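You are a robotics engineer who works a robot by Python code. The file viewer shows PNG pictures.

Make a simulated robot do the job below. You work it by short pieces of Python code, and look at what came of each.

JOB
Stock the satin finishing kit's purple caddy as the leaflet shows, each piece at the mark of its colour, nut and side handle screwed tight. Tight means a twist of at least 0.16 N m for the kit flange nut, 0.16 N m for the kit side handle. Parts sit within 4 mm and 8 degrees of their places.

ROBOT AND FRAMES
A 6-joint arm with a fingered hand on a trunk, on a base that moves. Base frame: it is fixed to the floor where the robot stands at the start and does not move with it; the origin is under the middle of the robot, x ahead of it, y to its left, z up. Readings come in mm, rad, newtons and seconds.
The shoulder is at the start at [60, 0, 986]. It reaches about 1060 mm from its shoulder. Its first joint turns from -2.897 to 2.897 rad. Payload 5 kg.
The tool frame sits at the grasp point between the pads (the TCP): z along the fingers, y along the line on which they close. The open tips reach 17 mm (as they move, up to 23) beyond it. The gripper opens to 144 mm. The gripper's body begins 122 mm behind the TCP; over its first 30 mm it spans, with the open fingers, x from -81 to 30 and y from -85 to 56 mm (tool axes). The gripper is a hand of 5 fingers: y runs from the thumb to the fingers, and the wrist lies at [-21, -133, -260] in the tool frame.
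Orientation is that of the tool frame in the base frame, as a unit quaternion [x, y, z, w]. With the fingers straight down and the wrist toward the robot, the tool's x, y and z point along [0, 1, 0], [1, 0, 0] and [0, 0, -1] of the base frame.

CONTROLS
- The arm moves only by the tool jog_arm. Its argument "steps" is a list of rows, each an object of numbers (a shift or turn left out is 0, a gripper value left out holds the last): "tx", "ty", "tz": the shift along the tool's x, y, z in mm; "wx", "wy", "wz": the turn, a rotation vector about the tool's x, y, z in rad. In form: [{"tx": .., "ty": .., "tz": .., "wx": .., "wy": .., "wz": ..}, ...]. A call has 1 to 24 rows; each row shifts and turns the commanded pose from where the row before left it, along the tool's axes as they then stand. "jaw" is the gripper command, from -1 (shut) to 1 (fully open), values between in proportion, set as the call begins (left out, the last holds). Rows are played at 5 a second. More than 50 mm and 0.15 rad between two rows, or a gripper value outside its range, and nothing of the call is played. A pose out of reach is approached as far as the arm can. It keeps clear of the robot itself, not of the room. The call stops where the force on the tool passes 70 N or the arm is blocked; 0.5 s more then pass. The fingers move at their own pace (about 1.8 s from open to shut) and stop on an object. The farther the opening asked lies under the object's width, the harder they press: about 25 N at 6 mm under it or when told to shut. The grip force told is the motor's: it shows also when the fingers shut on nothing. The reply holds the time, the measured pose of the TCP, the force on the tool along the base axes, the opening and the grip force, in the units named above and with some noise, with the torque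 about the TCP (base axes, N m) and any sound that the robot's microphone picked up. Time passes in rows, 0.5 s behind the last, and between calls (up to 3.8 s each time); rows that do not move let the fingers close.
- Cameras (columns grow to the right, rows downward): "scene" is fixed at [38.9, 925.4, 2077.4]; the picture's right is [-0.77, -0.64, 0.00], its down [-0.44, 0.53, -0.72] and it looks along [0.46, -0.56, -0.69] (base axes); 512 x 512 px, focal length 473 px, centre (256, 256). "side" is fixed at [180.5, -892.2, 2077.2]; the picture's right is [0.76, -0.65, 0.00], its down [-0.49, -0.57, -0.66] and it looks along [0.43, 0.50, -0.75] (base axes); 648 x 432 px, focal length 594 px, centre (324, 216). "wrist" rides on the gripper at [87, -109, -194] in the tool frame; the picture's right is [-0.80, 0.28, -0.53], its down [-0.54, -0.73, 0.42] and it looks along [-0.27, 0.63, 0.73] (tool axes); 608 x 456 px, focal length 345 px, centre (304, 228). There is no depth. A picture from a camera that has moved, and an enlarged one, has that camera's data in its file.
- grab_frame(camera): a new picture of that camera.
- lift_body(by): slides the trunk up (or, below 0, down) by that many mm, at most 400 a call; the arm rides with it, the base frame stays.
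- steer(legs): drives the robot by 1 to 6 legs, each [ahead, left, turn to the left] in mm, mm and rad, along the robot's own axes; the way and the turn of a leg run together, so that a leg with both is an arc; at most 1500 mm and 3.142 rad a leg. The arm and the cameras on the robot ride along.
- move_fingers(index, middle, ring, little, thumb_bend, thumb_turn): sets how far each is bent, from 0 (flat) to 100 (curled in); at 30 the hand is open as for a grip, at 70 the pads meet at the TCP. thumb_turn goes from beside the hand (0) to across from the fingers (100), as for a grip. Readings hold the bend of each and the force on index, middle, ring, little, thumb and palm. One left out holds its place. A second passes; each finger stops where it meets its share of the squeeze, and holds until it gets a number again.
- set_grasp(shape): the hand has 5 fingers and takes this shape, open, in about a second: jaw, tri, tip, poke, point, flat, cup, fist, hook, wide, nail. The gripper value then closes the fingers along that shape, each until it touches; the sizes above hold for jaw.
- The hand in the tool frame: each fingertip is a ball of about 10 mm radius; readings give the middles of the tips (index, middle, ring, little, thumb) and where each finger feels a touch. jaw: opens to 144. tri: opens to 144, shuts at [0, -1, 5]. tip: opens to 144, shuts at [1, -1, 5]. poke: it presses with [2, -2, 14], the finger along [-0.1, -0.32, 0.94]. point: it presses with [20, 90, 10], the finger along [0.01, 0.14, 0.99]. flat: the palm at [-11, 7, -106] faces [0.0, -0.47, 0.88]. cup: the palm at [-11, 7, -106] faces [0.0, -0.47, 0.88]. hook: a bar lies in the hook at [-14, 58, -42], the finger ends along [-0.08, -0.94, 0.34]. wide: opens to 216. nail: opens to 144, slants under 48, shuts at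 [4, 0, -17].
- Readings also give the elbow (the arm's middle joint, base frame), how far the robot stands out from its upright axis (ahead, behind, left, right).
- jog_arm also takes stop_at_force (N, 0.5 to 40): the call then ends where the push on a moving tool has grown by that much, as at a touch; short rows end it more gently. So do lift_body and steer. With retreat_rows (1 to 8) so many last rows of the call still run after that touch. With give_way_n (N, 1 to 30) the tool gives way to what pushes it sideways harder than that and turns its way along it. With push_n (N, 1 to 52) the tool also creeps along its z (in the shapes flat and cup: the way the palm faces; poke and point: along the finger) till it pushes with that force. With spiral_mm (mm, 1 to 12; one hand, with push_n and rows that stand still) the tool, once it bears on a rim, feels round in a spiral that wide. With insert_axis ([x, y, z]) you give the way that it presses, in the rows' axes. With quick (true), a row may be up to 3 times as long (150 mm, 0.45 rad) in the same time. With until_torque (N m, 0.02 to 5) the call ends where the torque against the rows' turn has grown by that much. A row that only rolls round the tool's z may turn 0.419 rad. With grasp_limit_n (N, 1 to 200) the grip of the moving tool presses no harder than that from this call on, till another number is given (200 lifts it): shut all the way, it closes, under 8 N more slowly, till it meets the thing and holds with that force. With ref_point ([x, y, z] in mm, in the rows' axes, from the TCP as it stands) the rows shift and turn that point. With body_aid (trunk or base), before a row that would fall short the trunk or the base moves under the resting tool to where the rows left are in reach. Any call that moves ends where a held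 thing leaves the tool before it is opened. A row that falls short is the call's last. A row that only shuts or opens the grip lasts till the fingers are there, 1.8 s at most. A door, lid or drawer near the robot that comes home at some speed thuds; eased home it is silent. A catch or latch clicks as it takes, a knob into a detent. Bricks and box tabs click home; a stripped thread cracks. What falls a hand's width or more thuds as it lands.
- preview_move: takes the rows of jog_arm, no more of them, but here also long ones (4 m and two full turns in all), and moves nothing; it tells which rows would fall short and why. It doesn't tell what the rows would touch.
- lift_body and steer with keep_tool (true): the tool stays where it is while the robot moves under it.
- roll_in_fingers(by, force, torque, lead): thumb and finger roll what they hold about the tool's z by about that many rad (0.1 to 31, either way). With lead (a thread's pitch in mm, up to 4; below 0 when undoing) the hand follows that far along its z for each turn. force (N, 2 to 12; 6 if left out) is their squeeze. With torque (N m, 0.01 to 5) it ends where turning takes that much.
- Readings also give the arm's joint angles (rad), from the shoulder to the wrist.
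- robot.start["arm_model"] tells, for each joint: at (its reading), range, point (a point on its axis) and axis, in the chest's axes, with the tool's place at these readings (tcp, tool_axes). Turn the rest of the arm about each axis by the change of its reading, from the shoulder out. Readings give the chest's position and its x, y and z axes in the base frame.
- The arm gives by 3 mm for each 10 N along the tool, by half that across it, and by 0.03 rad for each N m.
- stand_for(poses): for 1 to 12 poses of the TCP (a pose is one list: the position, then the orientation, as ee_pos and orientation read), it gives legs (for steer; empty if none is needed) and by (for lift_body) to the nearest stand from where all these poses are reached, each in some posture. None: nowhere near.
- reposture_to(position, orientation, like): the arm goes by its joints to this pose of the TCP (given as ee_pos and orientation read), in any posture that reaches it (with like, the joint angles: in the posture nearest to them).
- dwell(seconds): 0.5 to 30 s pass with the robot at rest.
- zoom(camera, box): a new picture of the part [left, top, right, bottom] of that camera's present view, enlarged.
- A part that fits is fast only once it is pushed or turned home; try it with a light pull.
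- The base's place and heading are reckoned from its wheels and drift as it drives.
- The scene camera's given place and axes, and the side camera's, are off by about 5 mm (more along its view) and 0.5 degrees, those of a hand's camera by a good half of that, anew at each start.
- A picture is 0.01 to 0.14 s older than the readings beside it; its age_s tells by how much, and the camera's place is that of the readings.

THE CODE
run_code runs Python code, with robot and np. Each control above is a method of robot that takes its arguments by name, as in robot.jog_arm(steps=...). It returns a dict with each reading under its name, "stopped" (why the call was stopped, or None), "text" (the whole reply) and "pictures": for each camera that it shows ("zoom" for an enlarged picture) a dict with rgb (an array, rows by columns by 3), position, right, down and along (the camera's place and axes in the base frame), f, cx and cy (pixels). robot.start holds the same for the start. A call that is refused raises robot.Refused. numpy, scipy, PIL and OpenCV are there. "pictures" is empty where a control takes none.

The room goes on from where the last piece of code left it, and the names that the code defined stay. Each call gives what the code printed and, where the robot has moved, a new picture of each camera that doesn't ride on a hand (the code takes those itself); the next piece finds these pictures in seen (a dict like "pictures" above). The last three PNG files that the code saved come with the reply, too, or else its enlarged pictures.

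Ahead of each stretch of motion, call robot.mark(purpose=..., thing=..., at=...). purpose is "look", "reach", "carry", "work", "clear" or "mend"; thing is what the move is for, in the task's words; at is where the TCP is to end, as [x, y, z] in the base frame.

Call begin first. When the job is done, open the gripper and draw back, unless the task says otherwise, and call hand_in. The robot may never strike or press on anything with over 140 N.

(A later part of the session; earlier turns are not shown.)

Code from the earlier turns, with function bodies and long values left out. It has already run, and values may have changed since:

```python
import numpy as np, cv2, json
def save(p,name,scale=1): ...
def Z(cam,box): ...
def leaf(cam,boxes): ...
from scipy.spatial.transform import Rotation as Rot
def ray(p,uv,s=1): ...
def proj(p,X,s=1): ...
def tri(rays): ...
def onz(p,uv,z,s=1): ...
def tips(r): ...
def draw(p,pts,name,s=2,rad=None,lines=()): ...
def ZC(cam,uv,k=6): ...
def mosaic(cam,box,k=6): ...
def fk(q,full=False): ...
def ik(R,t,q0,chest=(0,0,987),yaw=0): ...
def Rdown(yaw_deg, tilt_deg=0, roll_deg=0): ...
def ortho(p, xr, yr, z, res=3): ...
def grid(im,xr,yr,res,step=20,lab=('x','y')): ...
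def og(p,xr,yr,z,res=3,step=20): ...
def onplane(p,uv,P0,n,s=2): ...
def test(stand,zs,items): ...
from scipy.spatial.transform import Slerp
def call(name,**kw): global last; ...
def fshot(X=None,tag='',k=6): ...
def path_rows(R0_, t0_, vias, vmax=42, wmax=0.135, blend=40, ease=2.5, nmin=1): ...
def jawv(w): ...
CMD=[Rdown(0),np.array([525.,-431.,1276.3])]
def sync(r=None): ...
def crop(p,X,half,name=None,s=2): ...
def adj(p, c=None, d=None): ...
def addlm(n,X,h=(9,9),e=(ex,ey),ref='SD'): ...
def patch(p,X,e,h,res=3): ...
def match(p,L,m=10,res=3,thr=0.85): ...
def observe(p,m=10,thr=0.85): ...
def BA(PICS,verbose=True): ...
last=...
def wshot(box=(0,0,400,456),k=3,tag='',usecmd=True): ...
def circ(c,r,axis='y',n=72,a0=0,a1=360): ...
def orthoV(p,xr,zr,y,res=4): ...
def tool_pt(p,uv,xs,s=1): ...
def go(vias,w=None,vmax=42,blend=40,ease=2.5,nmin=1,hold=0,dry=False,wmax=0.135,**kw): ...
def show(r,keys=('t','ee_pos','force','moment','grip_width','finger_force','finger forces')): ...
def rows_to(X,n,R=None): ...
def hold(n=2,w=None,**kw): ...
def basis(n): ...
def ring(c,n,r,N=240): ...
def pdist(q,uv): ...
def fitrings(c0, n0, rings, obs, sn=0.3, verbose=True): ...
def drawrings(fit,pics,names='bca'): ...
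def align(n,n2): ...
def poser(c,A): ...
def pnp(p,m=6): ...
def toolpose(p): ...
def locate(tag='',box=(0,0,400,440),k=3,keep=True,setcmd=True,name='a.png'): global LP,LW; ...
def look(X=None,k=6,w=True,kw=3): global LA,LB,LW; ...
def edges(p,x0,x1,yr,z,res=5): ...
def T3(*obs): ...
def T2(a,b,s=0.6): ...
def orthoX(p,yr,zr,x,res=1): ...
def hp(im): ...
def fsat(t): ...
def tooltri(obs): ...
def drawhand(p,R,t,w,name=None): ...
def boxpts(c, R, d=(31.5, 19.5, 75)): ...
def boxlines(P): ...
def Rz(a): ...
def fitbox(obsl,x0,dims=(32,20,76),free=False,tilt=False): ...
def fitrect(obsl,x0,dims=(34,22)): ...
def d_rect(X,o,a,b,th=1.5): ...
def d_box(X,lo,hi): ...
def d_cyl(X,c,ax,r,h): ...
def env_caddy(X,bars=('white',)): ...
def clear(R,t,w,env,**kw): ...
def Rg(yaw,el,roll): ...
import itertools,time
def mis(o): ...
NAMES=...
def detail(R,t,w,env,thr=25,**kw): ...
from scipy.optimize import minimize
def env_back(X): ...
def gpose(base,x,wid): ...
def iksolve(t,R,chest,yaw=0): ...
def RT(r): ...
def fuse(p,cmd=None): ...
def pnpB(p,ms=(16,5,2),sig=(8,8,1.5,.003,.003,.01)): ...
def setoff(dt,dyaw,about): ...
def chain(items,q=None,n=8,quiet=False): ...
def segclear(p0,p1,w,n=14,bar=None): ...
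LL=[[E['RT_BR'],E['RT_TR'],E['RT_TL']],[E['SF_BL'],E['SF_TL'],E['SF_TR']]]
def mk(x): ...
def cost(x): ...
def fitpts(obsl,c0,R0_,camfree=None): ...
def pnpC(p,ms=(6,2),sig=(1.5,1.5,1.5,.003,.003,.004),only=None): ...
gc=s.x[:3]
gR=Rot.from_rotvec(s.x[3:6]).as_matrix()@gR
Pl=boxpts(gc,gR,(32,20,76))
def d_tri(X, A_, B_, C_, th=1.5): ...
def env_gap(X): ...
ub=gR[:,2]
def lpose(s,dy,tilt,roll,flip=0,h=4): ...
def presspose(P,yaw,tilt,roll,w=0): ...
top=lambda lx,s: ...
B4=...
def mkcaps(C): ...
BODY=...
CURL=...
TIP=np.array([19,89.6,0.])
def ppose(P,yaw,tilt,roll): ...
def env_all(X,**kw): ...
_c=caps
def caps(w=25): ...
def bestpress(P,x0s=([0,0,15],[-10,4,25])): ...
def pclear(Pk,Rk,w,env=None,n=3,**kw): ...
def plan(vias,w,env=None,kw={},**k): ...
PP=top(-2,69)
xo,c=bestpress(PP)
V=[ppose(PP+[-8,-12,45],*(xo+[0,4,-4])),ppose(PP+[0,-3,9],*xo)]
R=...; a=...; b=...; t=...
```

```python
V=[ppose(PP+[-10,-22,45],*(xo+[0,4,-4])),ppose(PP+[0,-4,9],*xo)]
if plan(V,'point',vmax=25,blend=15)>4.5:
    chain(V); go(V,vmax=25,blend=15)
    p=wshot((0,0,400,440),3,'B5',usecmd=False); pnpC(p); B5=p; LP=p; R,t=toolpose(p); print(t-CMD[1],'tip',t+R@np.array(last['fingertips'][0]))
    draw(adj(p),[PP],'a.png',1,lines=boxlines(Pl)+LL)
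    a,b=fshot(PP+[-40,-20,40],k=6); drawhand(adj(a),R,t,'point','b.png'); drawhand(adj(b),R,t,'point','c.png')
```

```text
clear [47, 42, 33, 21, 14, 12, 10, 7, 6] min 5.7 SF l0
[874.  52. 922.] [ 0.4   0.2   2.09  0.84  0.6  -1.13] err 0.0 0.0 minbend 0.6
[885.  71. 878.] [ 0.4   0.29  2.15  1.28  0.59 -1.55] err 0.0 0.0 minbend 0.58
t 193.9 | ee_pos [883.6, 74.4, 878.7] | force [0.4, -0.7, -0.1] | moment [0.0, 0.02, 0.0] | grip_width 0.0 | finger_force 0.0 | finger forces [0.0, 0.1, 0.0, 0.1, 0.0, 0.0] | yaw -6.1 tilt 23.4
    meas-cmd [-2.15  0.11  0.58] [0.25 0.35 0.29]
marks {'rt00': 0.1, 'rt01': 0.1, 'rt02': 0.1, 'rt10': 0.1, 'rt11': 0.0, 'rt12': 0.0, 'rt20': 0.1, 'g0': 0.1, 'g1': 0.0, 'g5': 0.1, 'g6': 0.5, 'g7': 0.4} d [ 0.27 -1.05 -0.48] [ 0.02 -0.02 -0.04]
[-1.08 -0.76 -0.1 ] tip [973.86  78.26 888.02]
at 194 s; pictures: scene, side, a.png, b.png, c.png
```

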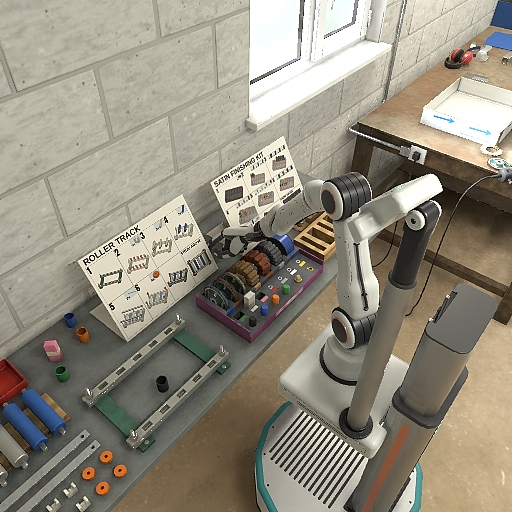

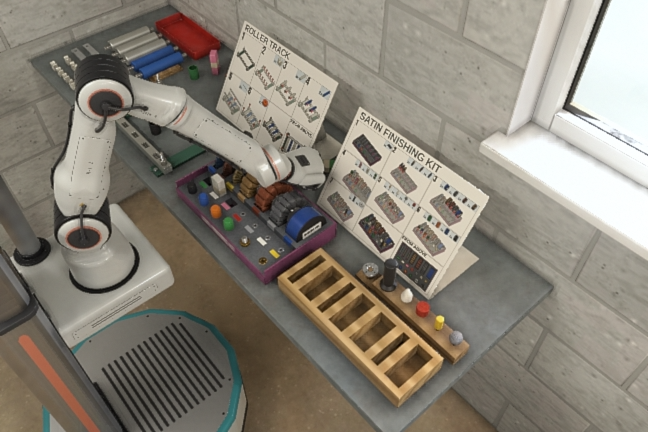

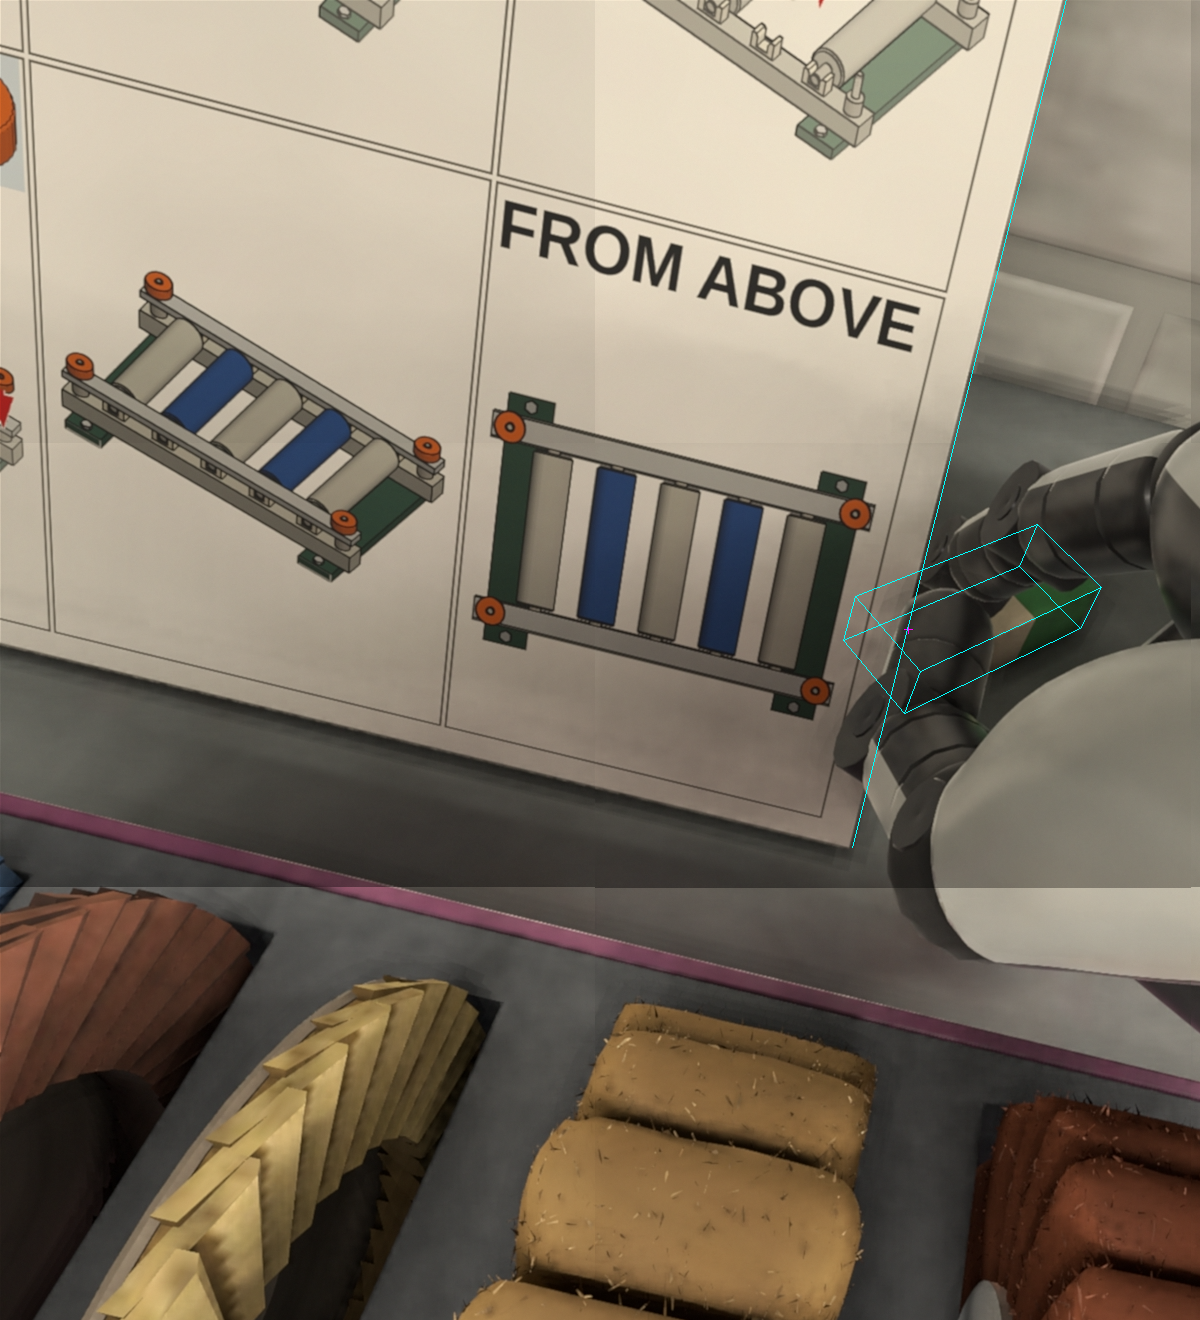

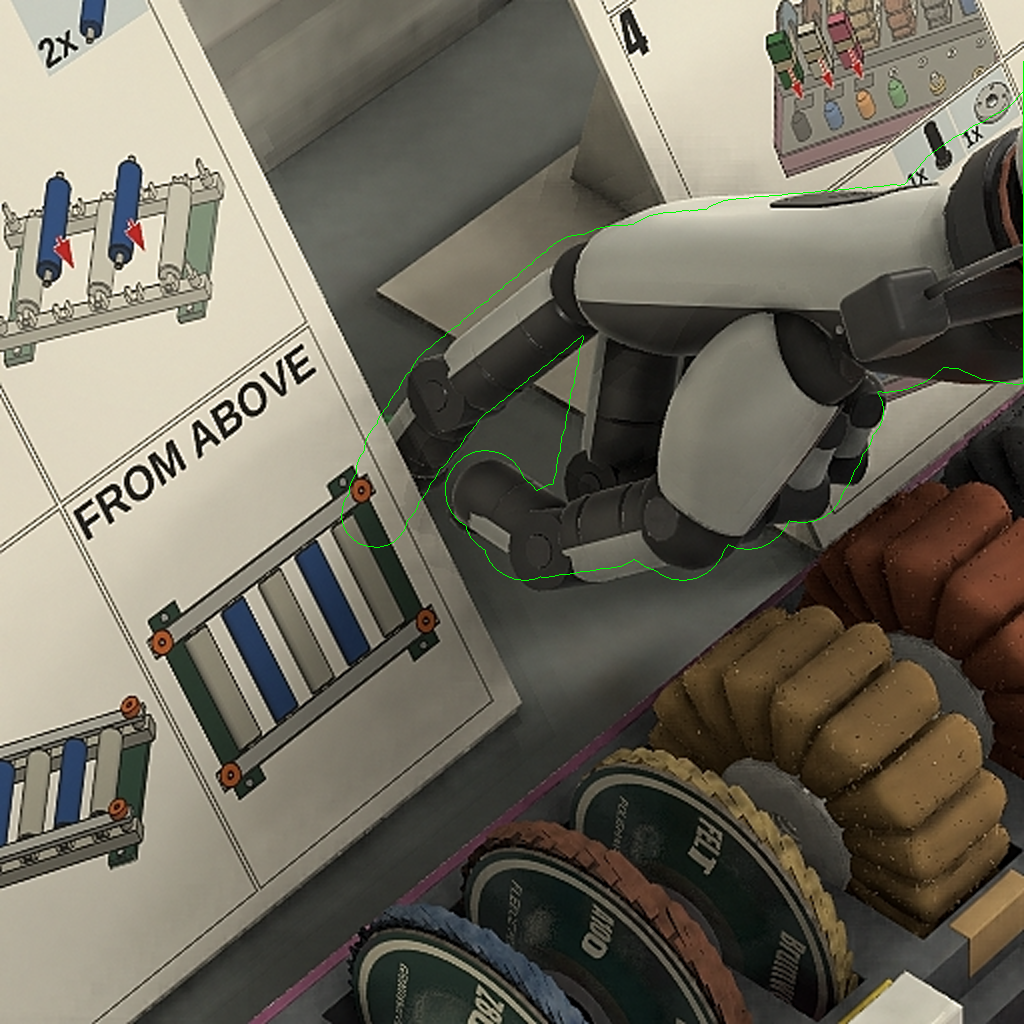

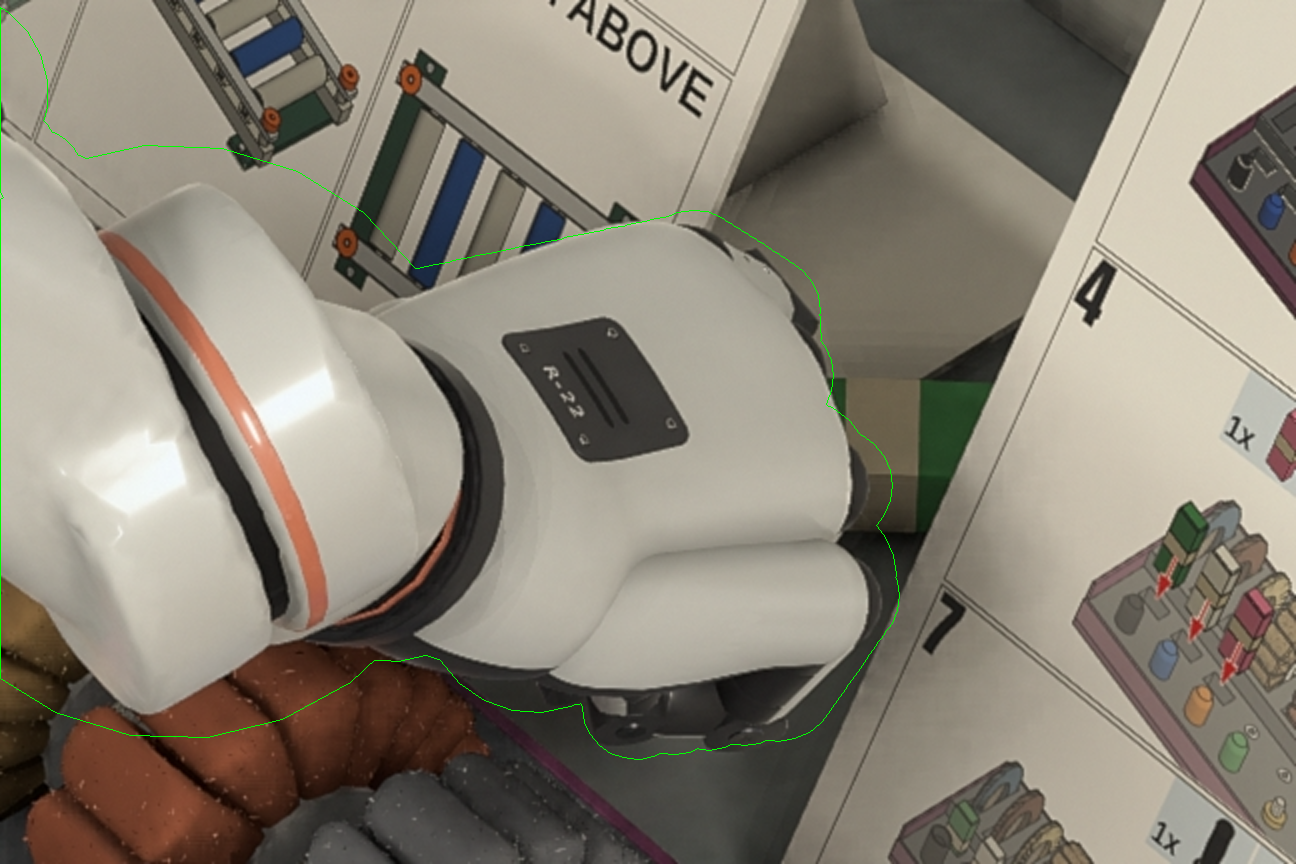

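```python
CMD[0],CMD[1]=toolpose(B5)
V=[ppose(PP+[0,0,2],*xo),ppose(PP+[0,0,-5],*xo)]
plan(V,'point',vmax=3,blend=1)
r=go(V,vmax=3,blend=1,stop_at_force=2)
tipz=(CMD[1]+CMD[0]@TIP); print('tip',tipz,r['finger forces'],r['touch'])
if r['stopped'] and r['touch'][0] is not None or r['stopped'] and tipz[2]<882:
    z0=tipz[2]-9.5
    V=[ppose((973,62,z0-0.7),-10,5,16),ppose((964,42,z0-1.5),-9,9,7)]
    if plan(V,'point',vmax=5,blend=6,wmax=0.04)>3:
        r=go(V,vmax=5,blend=6,wmax=0.04,push_n=2.5,ease=1.5); print(r['text'][-300:]); print('tip',tips(r)[0])
p=wshot((0,0,400,440),3,'B6',usecmd=False); pnpC(p); B6=p; LP=p
draw(adj(p),[],'a.png',1,lines=LL)
a,b=fshot((960,30,880),k=6); save(a,'b.png',2); save(b,'c.png',2)
```

```text
clear [5, 5, 6, 6, 6, 6, 5, 4, 3] min 3.4 RT th0
t 195.7 | ee_pos [886.0, 81.3, 871.2] | force [0.4, -0.6, 1.1] | moment [0.05, -0.12, -0.01] | grip_width 0.0 | finger_force 0.0 | finger forces [0.9, 0.1, 0.0, 0.0, 0.0, 0.1] | yaw -6.4 tilt 23.4
    touch: [[17.0, 88.8, 7.6], -, -, -, -] / stopped in row 7: the force on the tool changed by as much as was asked; the commanded pose now lies on the row's line, as far along as the tool got
    cmd [884.77  74.65 869.98]
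tip [975.46  82.15 880.34] [0.9, 0.1, 0.0, 0.0, 0.0, 0.1] [[17.0, 88.8, 7.6], None, None, None, None]
clear [6, 6, 6, 5, 5, 6, 7, 9, 11, 11, 10, 9, 9] min 5.3 SF l0
t 198.4 | ee_pos [876.2, 44.4, 883.7] | force [-0.4, 0.3, 0.5] | moment [0.03, -0.03, 0.0] | grip_width 136.4 | finger_force 0.0 | finger forces [0.7, 0.1, 0.0, 0.0, 0.0, 0.0] | yaw -8.9 tilt 11.4
    touch: [[26.2, 93.8, 9.0], -, -, -, -]

joints allow a turn about the tool's z of: [0.0, 0.0]
trunk travel left (down, up): [-475.0, 115.0]
robot x, y, heading: [272.5, 137.1, -0.0]
stands out: [704.0, 319.0, 319.0, 319.0]
chest position: [273.5, 137.0, 1066.3]
chest axes: [[1.0, -0.0009, -0.0009], [0.0009, 1.0, 0.0], [0.0009, 0.0, 1.0]]
tip [963.64  46.   871.45]
marks {'rt00': 0.0, 'rt01': 0.0, 'rt10': 0.2, 'g6': 0.1, 'g7': 0.1} d [ 1.05 -0.61 -1.09] [-0.   -0.01 -0.08]
at 199 s; pictures: scene, side, a.png, b.png, c.png
```

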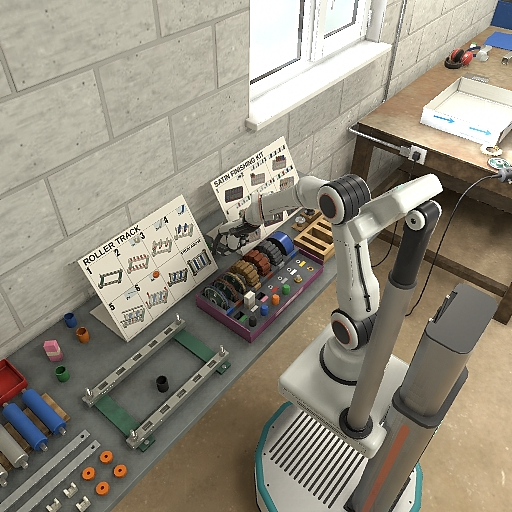

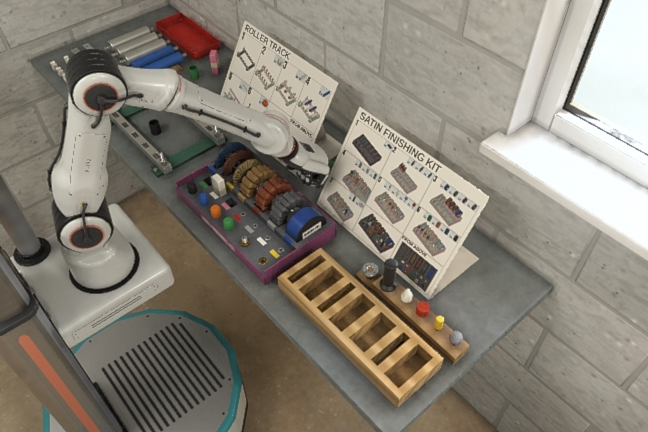

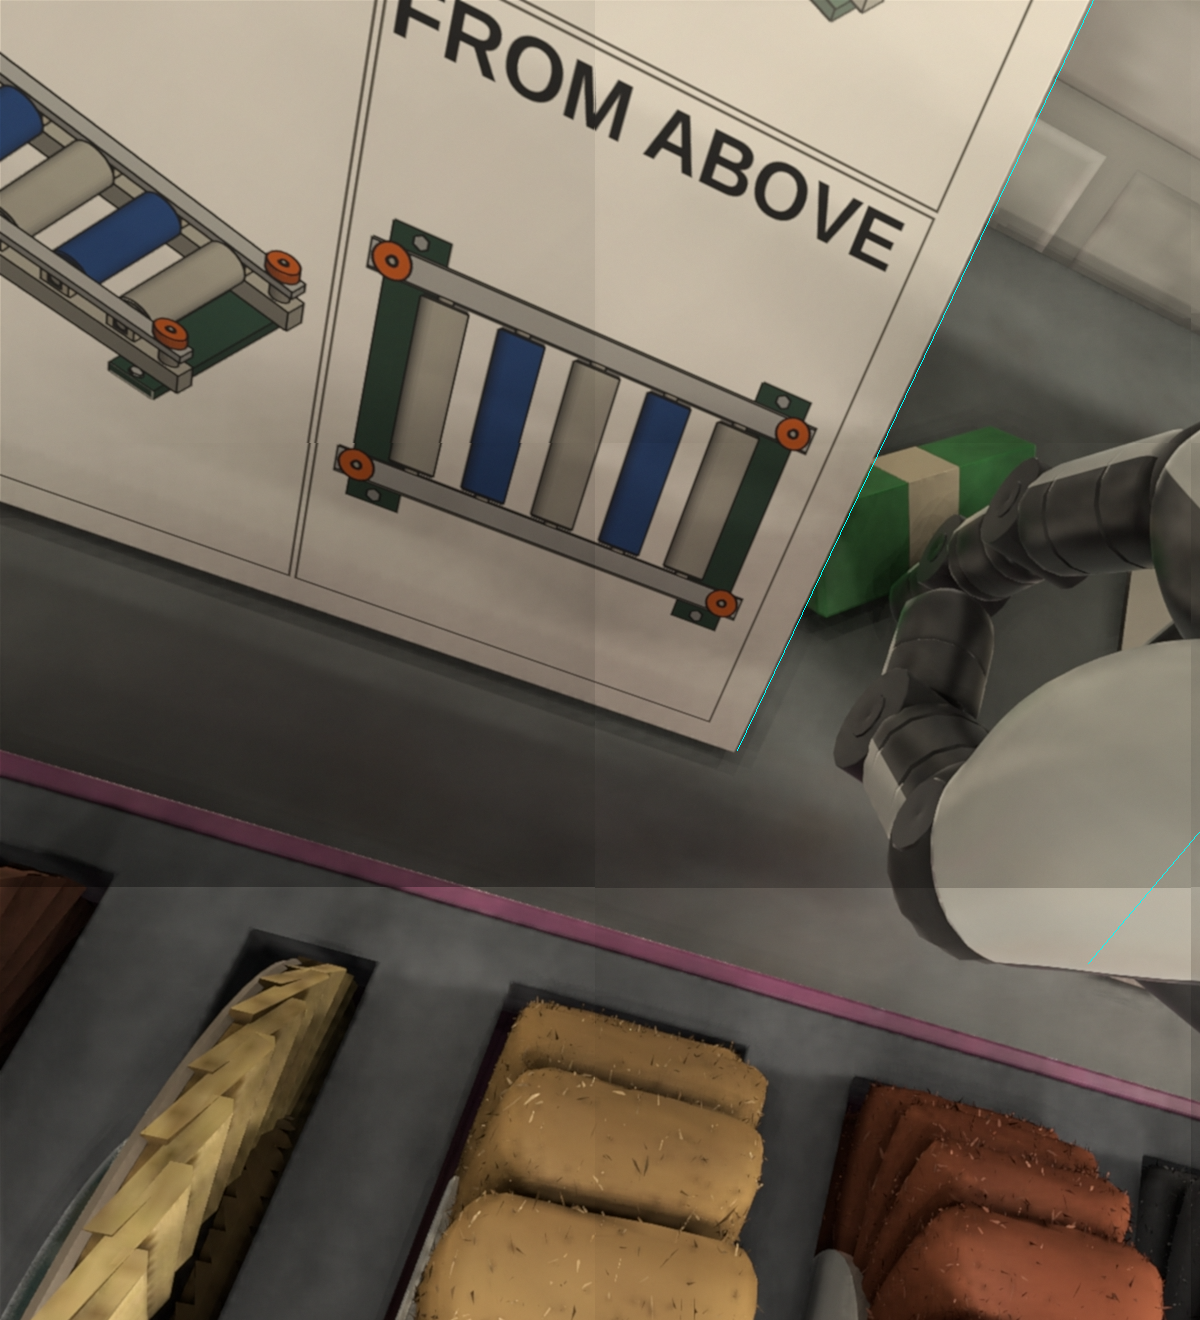

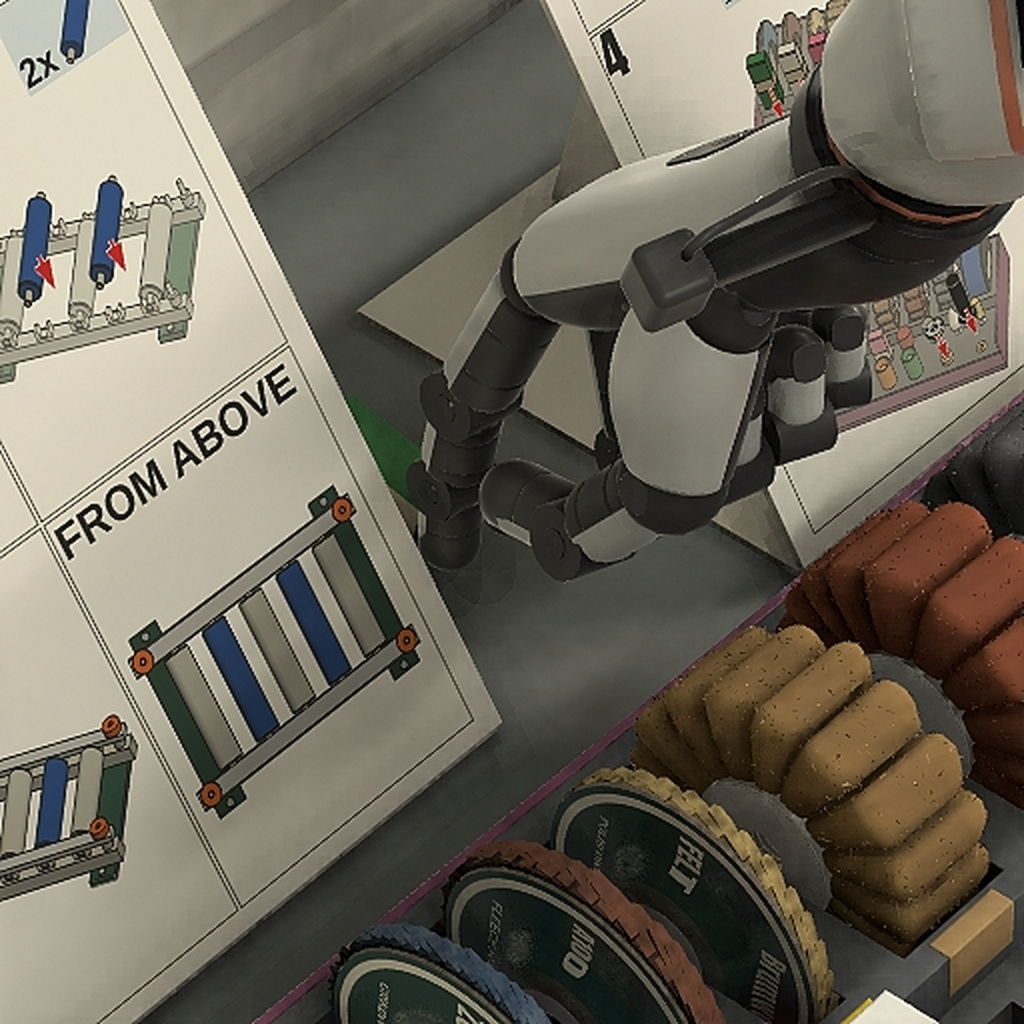

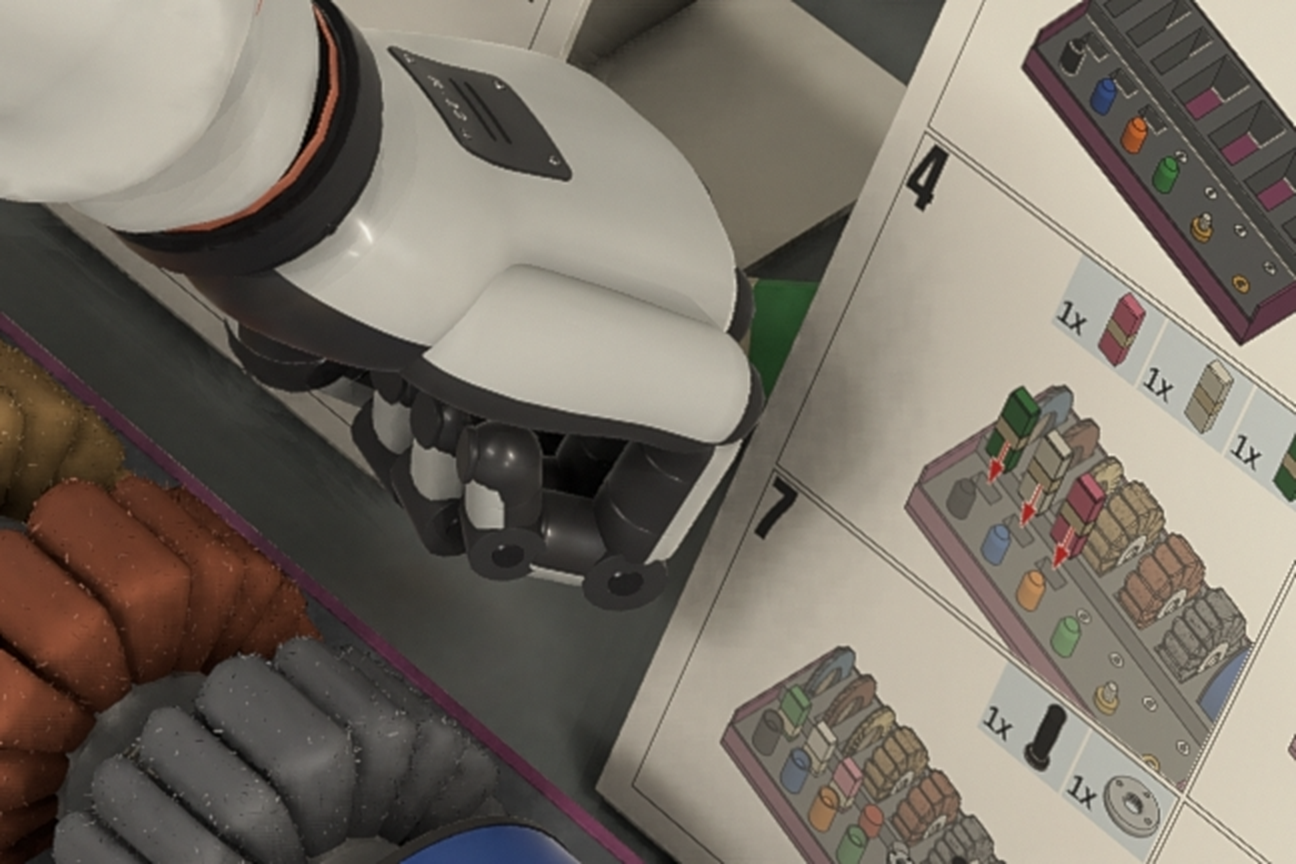

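```python
p=wshot((0,0,400,440),3,'B6',usecmd=False); pnpC(p); B6=p; LP=p
full=robot.grab_frame(camera='wrist')['pictures']['wrist']
pw=ZC('wrist',(320,178),5)
for k_ in('position','right','down','along','tool','d'): pw[k_]=B6[k_]
PW=adj(pw); save(pw,'a.png',2)
a,b=fshot((990,55,875),k=6); GA,GB=adj(a),adj(b)
q=crop(GA,(1000,55,875),100); save(q,'b.png',5); QA=q
q=crop(GB,(1000,55,875),110); save(q,'c.png',5); QB=q
print(toolpose(B6), last['text'])
```

```text
marks {'rt00': 0.1, 'rt01': 0.1, 'rt10': 0.2, 'g6': 0.2, 'g7': 0.1} d [ 0.83 -0.69 -0.86] [ 0.05 -0.01 -0.09]
(array([[ 0.17,  0.98, -0.13],
       [ 0.98, -0.15,  0.15],
       [ 0.12, -0.15, -0.98]]), array([876.5 ,  41.8 , 883.28])) t: 198.4
ee_pos: [876.2, 44.4, 883.7]
orientation: [0.759, 0.643, -0.003, -0.099]
force: [-0.4, 0.3, 0.5]
moment: [0.03, -0.03, 0.0]
grip_width: 136.4
finger_force: 0.0
shape: point
bend: [29.0, 100.0, 100.0, 100.0, 99.0, 87.0]
finger forces: [0.7, 0.1, 0.0, 0.0, 0.0, 0.0]
fingertips: [[18.8, 87.4, 1.1], [-14.1, -10.1, -82.8], [-35.4, -13.6, -89.3], [-52.2, -14.0, -94.8], [25.4, 44.3, -38.4]]
touch: [[26.2, 93.8, 9.0], -, -, -, -]
joint angles: [0.284, 0.253, 0.0, 2.039, 0.309, 0.463, -0.555]
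elbow: [453.8, 103.6, 1399.4]
joints allow a turn about the tool's z of: [0.0, 0.0]
trunk travel left (down, up): [-475.0, 115.0]
robot x, y, heading: [272.5, 137.1, -0.0]
stands out: [704.0, 319.0, 319.0, 319.0]
chest position: [273.5, 137.0, 1066.3]
chest axes: [[1.0, -0.0009, -0.0009], [0.0009, 1.0, 0.0], [0.0009, 0.0, 1.0]]
at 199 s; pictures: a.png, b.png, c.png
```

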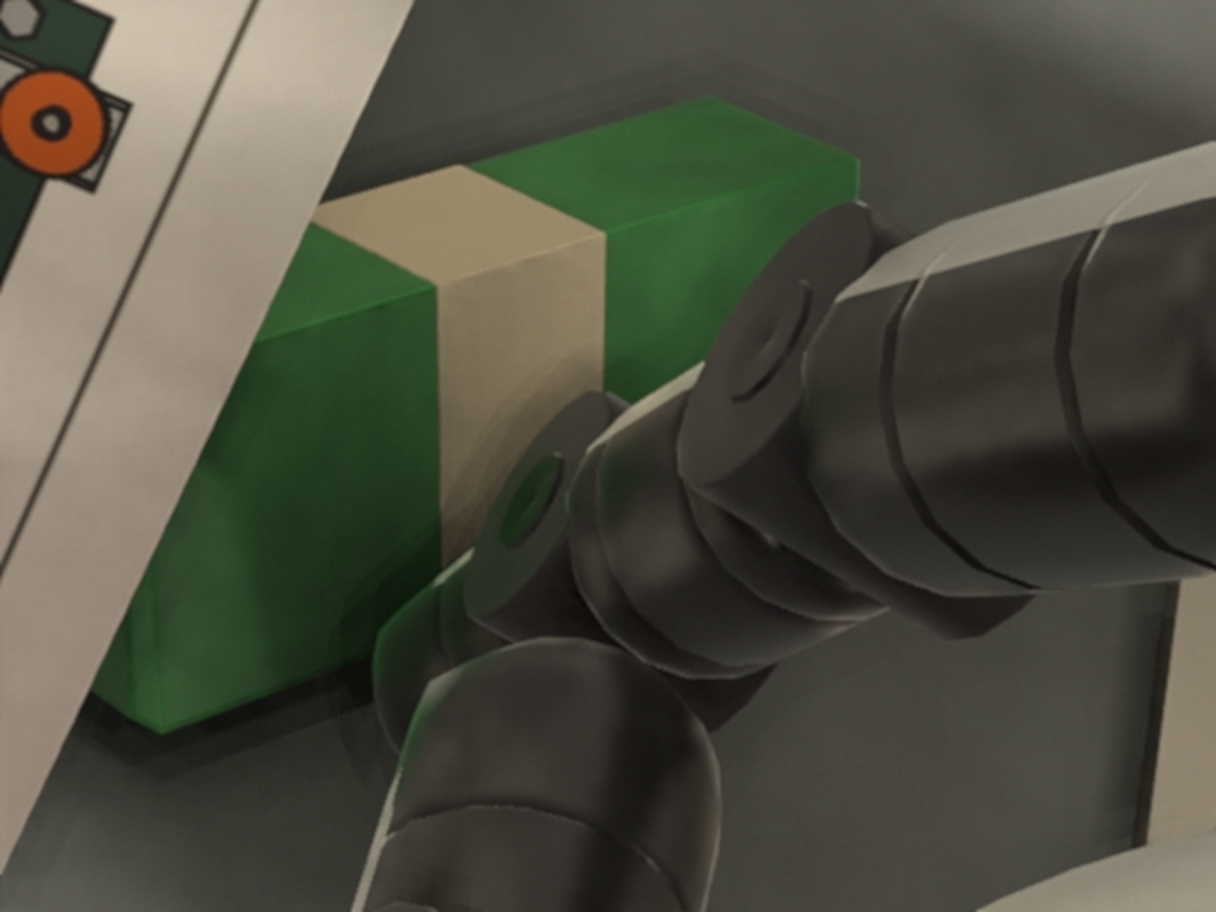

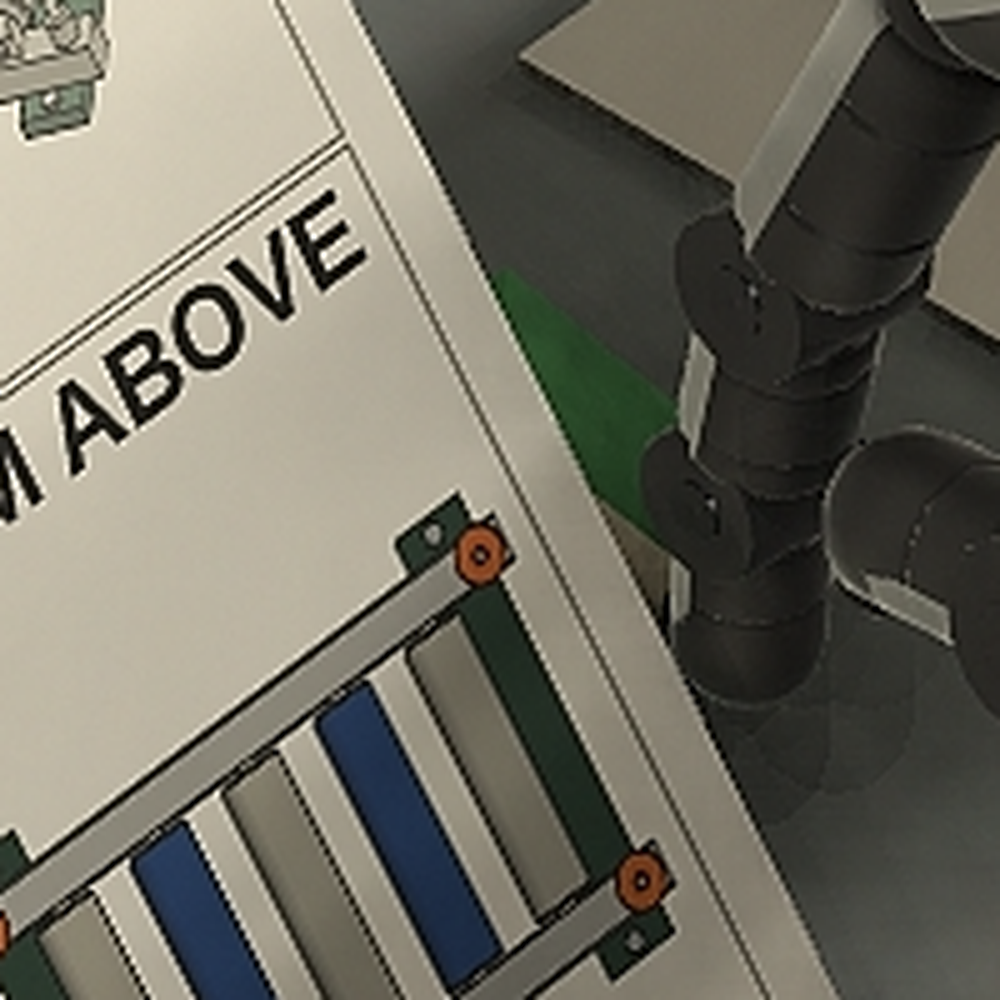

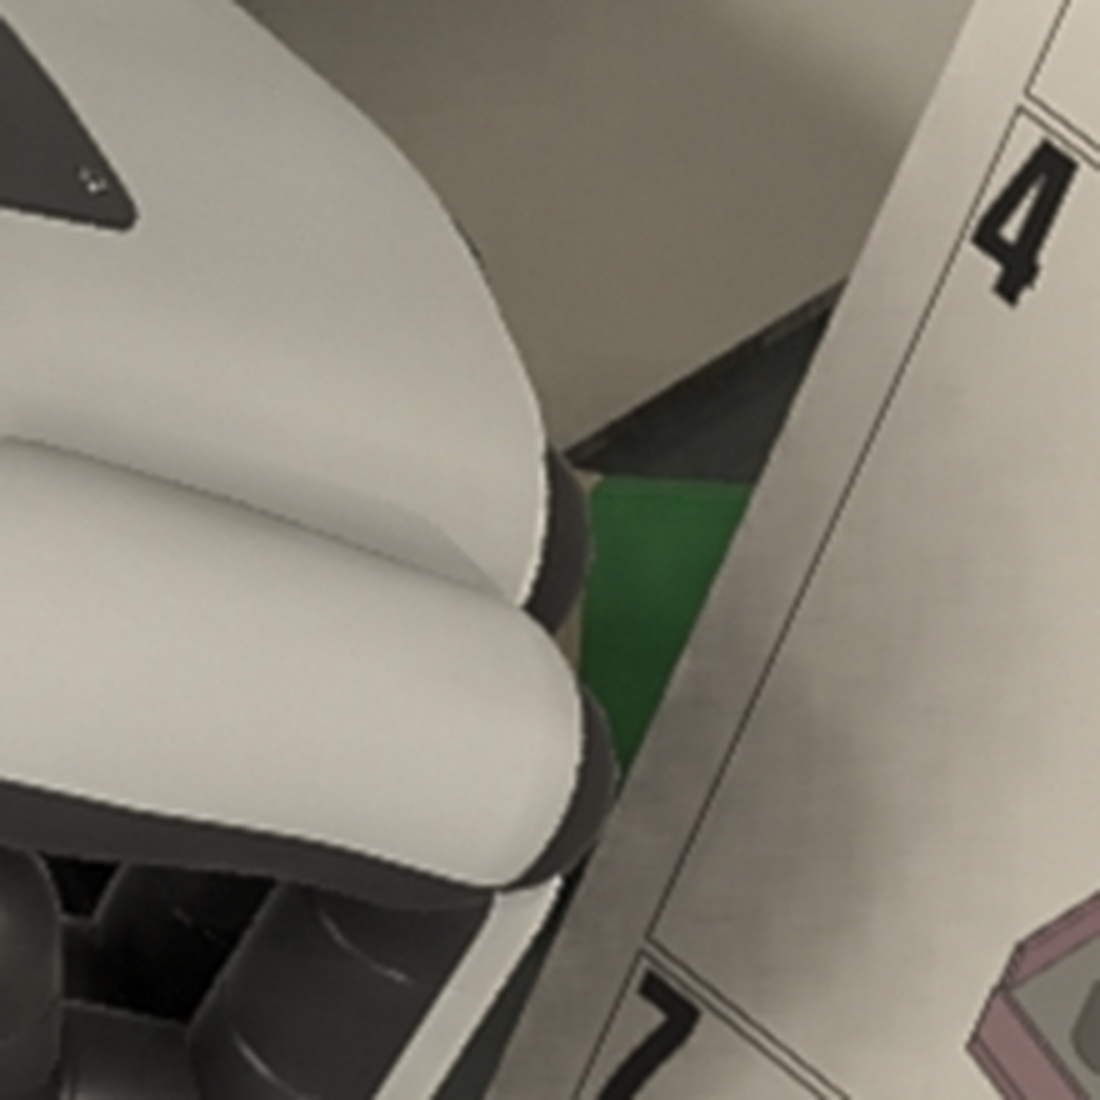

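```python
ow=[((16,-10,0),(859,158)),((16,10,0),(711,96)),((16,-10,29.8),(606,233)),((16,10,29.8),(462,165)),((16,-10,47.7),(437,287)),((-16,-10,76),(163,734))]
c2,R2=fitpts([(PW,2,ow),(QA,5,[((16,-10,0),(507,268))]),(QB,5,[((16,-10,29.8),(591,497)),((16,10,29.8),(603,477))])],gc+[-10,-10,8],Rot.from_rotvec(ub*-0.7).as_matrix()@gR)
P2=boxpts(c2,R2,(32,20,76)); print(P2.round(1)); print('tilt',np.degrees(np.arcsin(R2[2,0])),'axis az',np.degrees(np.arctan2(R2[1,2],R2[0,2])))
R,t=toolpose(B6); tp=t+R@np.array(last['fingertips'][0]); print('tip',tp,'local',R2.T@(tp-c2),'touch local',R2.T@(t+R@np.array(last['touch'][0])-c2))
draw(PW,[tp],'a.png',2,rad=10,lines=boxlines(P2))
```

```text
[1020.9   29.   864.5] [[0.448, 0.427, 0.785], [0.561, 0.549, -0.62], [-0.696, 0.718, 0.007]] res [ 0.2 -0.   0.2 -0.2 -0.1  0.2 -0.2  0.   0.  -0.   0.3 -0.4 -0.   0.3 -0.2  0.  -0.1  0.2]
[[1008.2   16.6  858.2]
 [1022.5   30.3  883.3]
 [1033.7   41.3  870.9]
 [1019.4   27.6  845.8]
 [ 955.3   71.2  858.7]
 [ 969.6   84.9  883.8]
 [ 980.8   95.9  871.4]
 [ 966.5   82.2  846.3]]
tilt 51.70578063667367 axis az 134.10072776845138
tip [964.91  46.94 871.05] local [-12.33 -25.58  51.93] touch local [-12.39 -13.02  52.69]
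at 199 s; pictures: a.png
```

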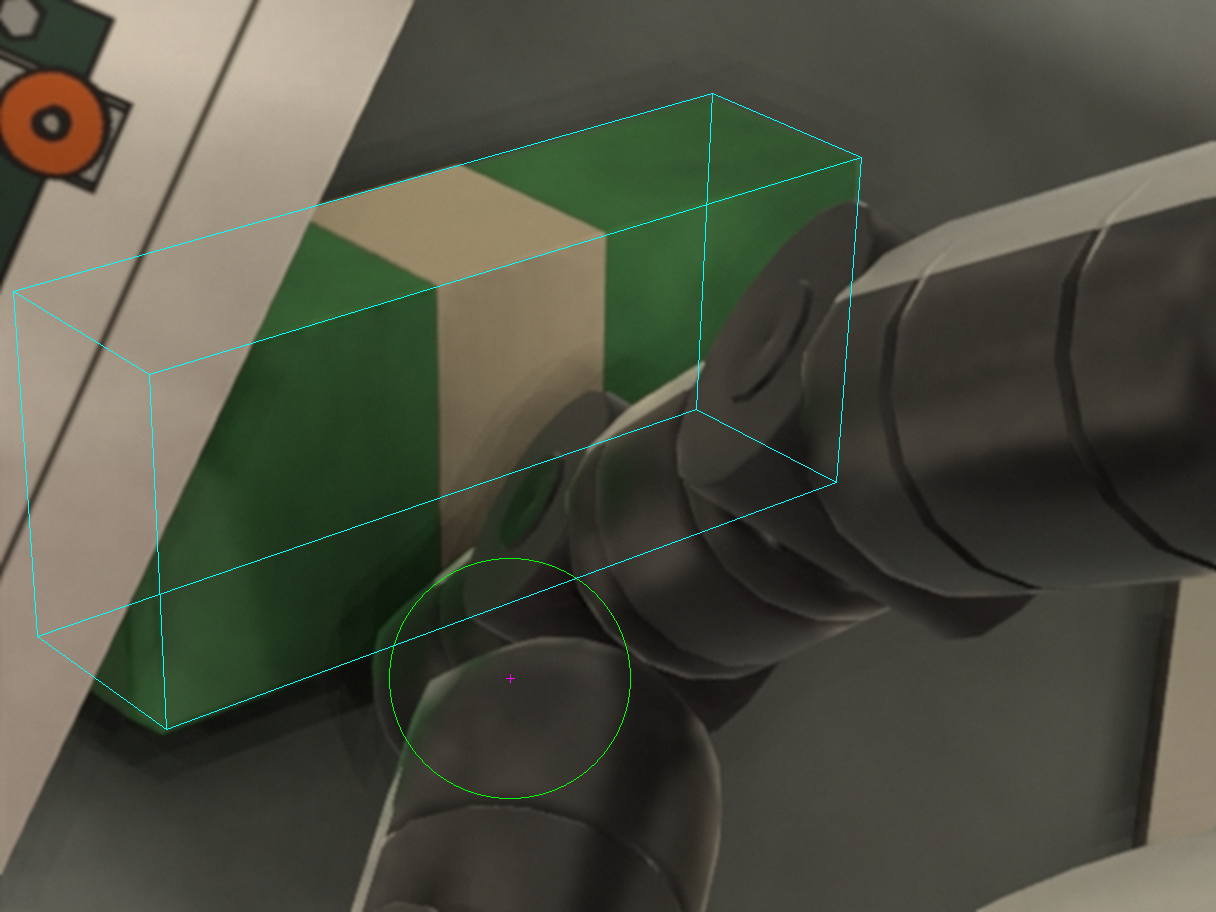

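```python
BZ=848.5
ax=np.array([-0.696,0.718,0]); ax/=np.linalg.norm(ax); nr=np.array([-ax[1],ax[0],0])   # nr: toward the near side
piv=np.array([1019.4,27.6,BZ]); print(nr)
yawb=np.degrees(np.arctan2(-nr[1],-nr[0]))
def rolled(k):
    off=[-16,10,36,62,88][k]; wid,hh=((32,20),(20,32))[k%2]; return piv+nr*off,wid,hh
def lp(c,wid,hh,x):
    s,dy,tilt,roll=x; R=Rdown(yawb+dy,tilt,roll); dz=(wid/2+8)*abs(np.sin(np.radians(tilt)))
    return c+ax*s+[0,0,hh-5-dz]-R@np.array([0,0,4.5]),R
def env_p(X):
    d=env_all(X); d['bench']=X[:,2]-BZ+12; return d
t0=time.time()
for k in(1,2,3):
    c,wid,hh=rolled(k); tl=20 if hh==32 else 5; print('quarter',k,c.round(),(c+ax*76).round())
    out=[]
    for s_ in(10,24,38,52,66):
        for dy in(-25,-12,0,12,25):
            for tilt in np.linspace(-tl,tl,5 if hh==32 else 3):
                if np.hypot(dy,tilt)>27: continue
                for roll in range(-45,46,5):
                    t_,R_=lp(c,wid,hh,(s_,dy,tilt,roll)); cc=clear(R_,t_,wid+12,env_p); out.append((round(float(cc[0]),1),s_,dy,float(tilt),roll,cc[1],NAMES[cc[2]]))
    out.sort(key=lambda o:-o[0])
    for s_ in(10,24,38,52,66): print('  ',[o for o in out if o[1]==s_][:1],[o for o in out if o[1]==s_ and abs(o[2])<=12 and abs(o[3])<=10][:1])
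print(time.time()-t0)
```

```text
[-0.72 -0.7   0.  ]
quarter 1 [1012.   21.  848.] [959.  75. 848.]
   [(3.5, 10, -12, 20.0, -5, 'RT', 'palmI')] [(-2.9, 10, -12, 10.0, -10, 'RT', 'palmI')]
   [(3.1, 24, -12, 20.0, 0, 'RT', 'palmI')] [(-5.0, 24, -12, 10.0, -5, 'RT', 'palmI')]
   [(2.4, 38, -12, 20.0, 5, 'RT', 'palmI')] [(-6.9, 38, -12, 10.0, 0, 'RT', 'palmI')]
   [(0.1, 52, 12, 20.0, 40, 'wall', 'wrist')] [(-8.8, 52, -12, 10.0, 5, 'RT', 'palmI')]
   [(0.0, 66, 12, 20.0, 45, 'wall', 'wrist')] [(-7.3, 66, 12, 10.0, 45, 'SF', 'camarm')]
quarter 2 [994.   3. 848.] [941.  57. 848.]
   [(0.9, 10, -25, -5.0, -20, 'RT', 'palmI')] [(-0.7, 10, -12, -5.0, -20, 'RT', 'idx2')]
   [(-1.4, 24, -25, -5.0, -15, 'RT', 'palmI')] [(-3.3, 24, 0, -5.0, -15, 'SF', 'palmL')]
   [(-2.8, 38, -25, -5.0, -10, 'RT', 'idx2')] [(-5.6, 38, -12, -5.0, -10, 'RT', 'idx2')]
   [(-3.2, 52, -25, -5.0, -5, 'RT', 'idx2')] [(-7.4, 52, -12, -5.0, -5, 'RT', 'idx2')]
   [(-4.2, 66, -25, -5.0, 0, 'RT', 'idx2')] [(-9.5, 66, -12, 5.0, 5, 'SF', 'palmL')]
quarter 3 [975. -16. 848.] [922.  39. 848.]
   [(1.5, 10, -25, 10.0, -25, 'RT', 'palmI')] [(-0.7, 10, -12, 10.0, -20, 'SF', 'th1')]
   [(0.7, 24, 0, 0.0, -35, 'RT', 'idx2')] [(0.7, 24, 0, 0.0, -35, 'RT', 'idx2')]
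   [(4.8, 38, 0, -10.0, -35, 'RT', 'idx2')] [(4.8, 38, 0, -10.0, -35, 'RT', 'idx2')]
   [(6.6, 52, 12, -10.0, -25, 'RT', 'idx1')] [(6.6, 52, 12, -10.0, -25, 'RT', 'idx1')]
   [(5.5, 66, -25, -10.0, -15, 'RT', 'idx2')] [(4.7, 66, 12, -10.0, -10, 'RT', 'idx1')]
18.908291816711426
at 199 s; pictures: none, as the robot has not moved
```

```python
CMD[0],CMD[1]=toolpose(B6); t0_=CMD[1].copy()
def env_b(X):
    d=env_p(X); return d
PH=piv+nr*10+ax*69; PH[2]=BZ+32; print(PH)
xh,c=bestpress(PH,([-6,4,14],[-8,4,20])); print(xh,c)
V=[(t0_+nr*2+[0,0,-5],None),(t0_+nr*11+[0,0,-6],None)]
plan(V,'point',vmax=2.5,blend=2)
V2=[(t0_+nr*12+[0,0,22],None),ppose(PH+[0,0,9],*xh)]
go(V,vmax=2.5,blend=2,ease=1.2)
if plan(V2,'point',vmax=14,blend=8)>4: go(V2,vmax=14,blend=8)
def wl(tag,X,k=5,name='a.png'):
    global LP,PW
    p=wshot((0,0,400,440),3,tag,usecmd=False); pnpC(p); LP=p; R,t=toolpose(p); print('true-cmd',t-CMD[1],np.degrees(Rot.from_matrix(R@CMD[0].T).as_rotvec()))
    q=adj(p); uv=proj(q,X)/3; pw=ZC('wrist',uv,k)
    for k_ in('position','right','down','along','tool','d'): pw[k_]=p[k_]
    PW=adj(pw); save(pw,name,2); return R,t
R,t=wl('B7',(985,50,870))
c1,_,_=rolled(1); R1=np.c_[[0,0,1],-nr,ax]; P1=boxpts(c1+[0,0,16],R1,(32,20,76)); draw(PW,[],'a.png',2,lines=boxlines(P1))
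a,b=fshot((975,45,880),k=6); GA,GB=adj(a),adj(b); draw(GA,[],'b.png',2,lines=boxlines(P1)); draw(GB,[],'c.png',2,lines=boxlines(P1))
```

```text
[964.19  70.18 880.5 ]
[-20.72  29.75  29.36] (np.float64(15.502682293747041), 'RT', 0)
clear [8, 8, 7, 6, 6, 5, 5, 5, 5] min 5.3 SF r0
t 200.6 | ee_pos [867.6, 38.4, 878.6] | force [-0.3, 0.5, -0.6] | moment [-0.01, -0.05, 0.02] | grip_width 136.4 | finger_force 0.0 | finger forces [0.1, 0.0, 0.0, 0.0, 0.0, 0.0] | yaw -8.9 tilt 11.5
    meas-cmd [-1.98  0.75  1.32] [-0.02  0.17 -0.  ]
clear [5, 7, 11, 17, 19, 21, 21, 17, 13, 12] min 5.4 SF r0
t 202.7 | ee_pos [880.2, 88.6, 935.2] | force [-0.1, 0.4, 0.5] | moment [0.02, 0.01, 0.01] | grip_width 136.4 | finger_force 0.0 | finger forces [0.1, 0.0, 0.0, 0.1, 0.1, 0.1] | yaw -20.9 tilt 40.6
    meas-cmd [-1.99  1.23 -0.17] [-0.36  0.23  0.05]
marks {'rt00': 0.2, 'rt01': 0.1, 'rt02': 0.1, 'rt10': 0.1, 'rt11': 0.0, 'rt12': 0.1, 'rt20': 0.0, 'rt21': 0.1, 'rt30': 0.1, 'g0': 0.0, 'g1': 0.1, 'g2': 0.1, 'g3': 0.1, 'g4': 0.0, 'g5': 0.0, 'g6': 0.2, 'g7': 0.1, 'g8': 0.1} d [ 1.37 -3.17 -0.49] [-0.03 -0.05 -0.04]
true-cmd [-0.27 -2.28 -0.28] [-0.38  0.18  0.02]
at 203 s; pictures: scene, side, a.png, b.png, c.png
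```

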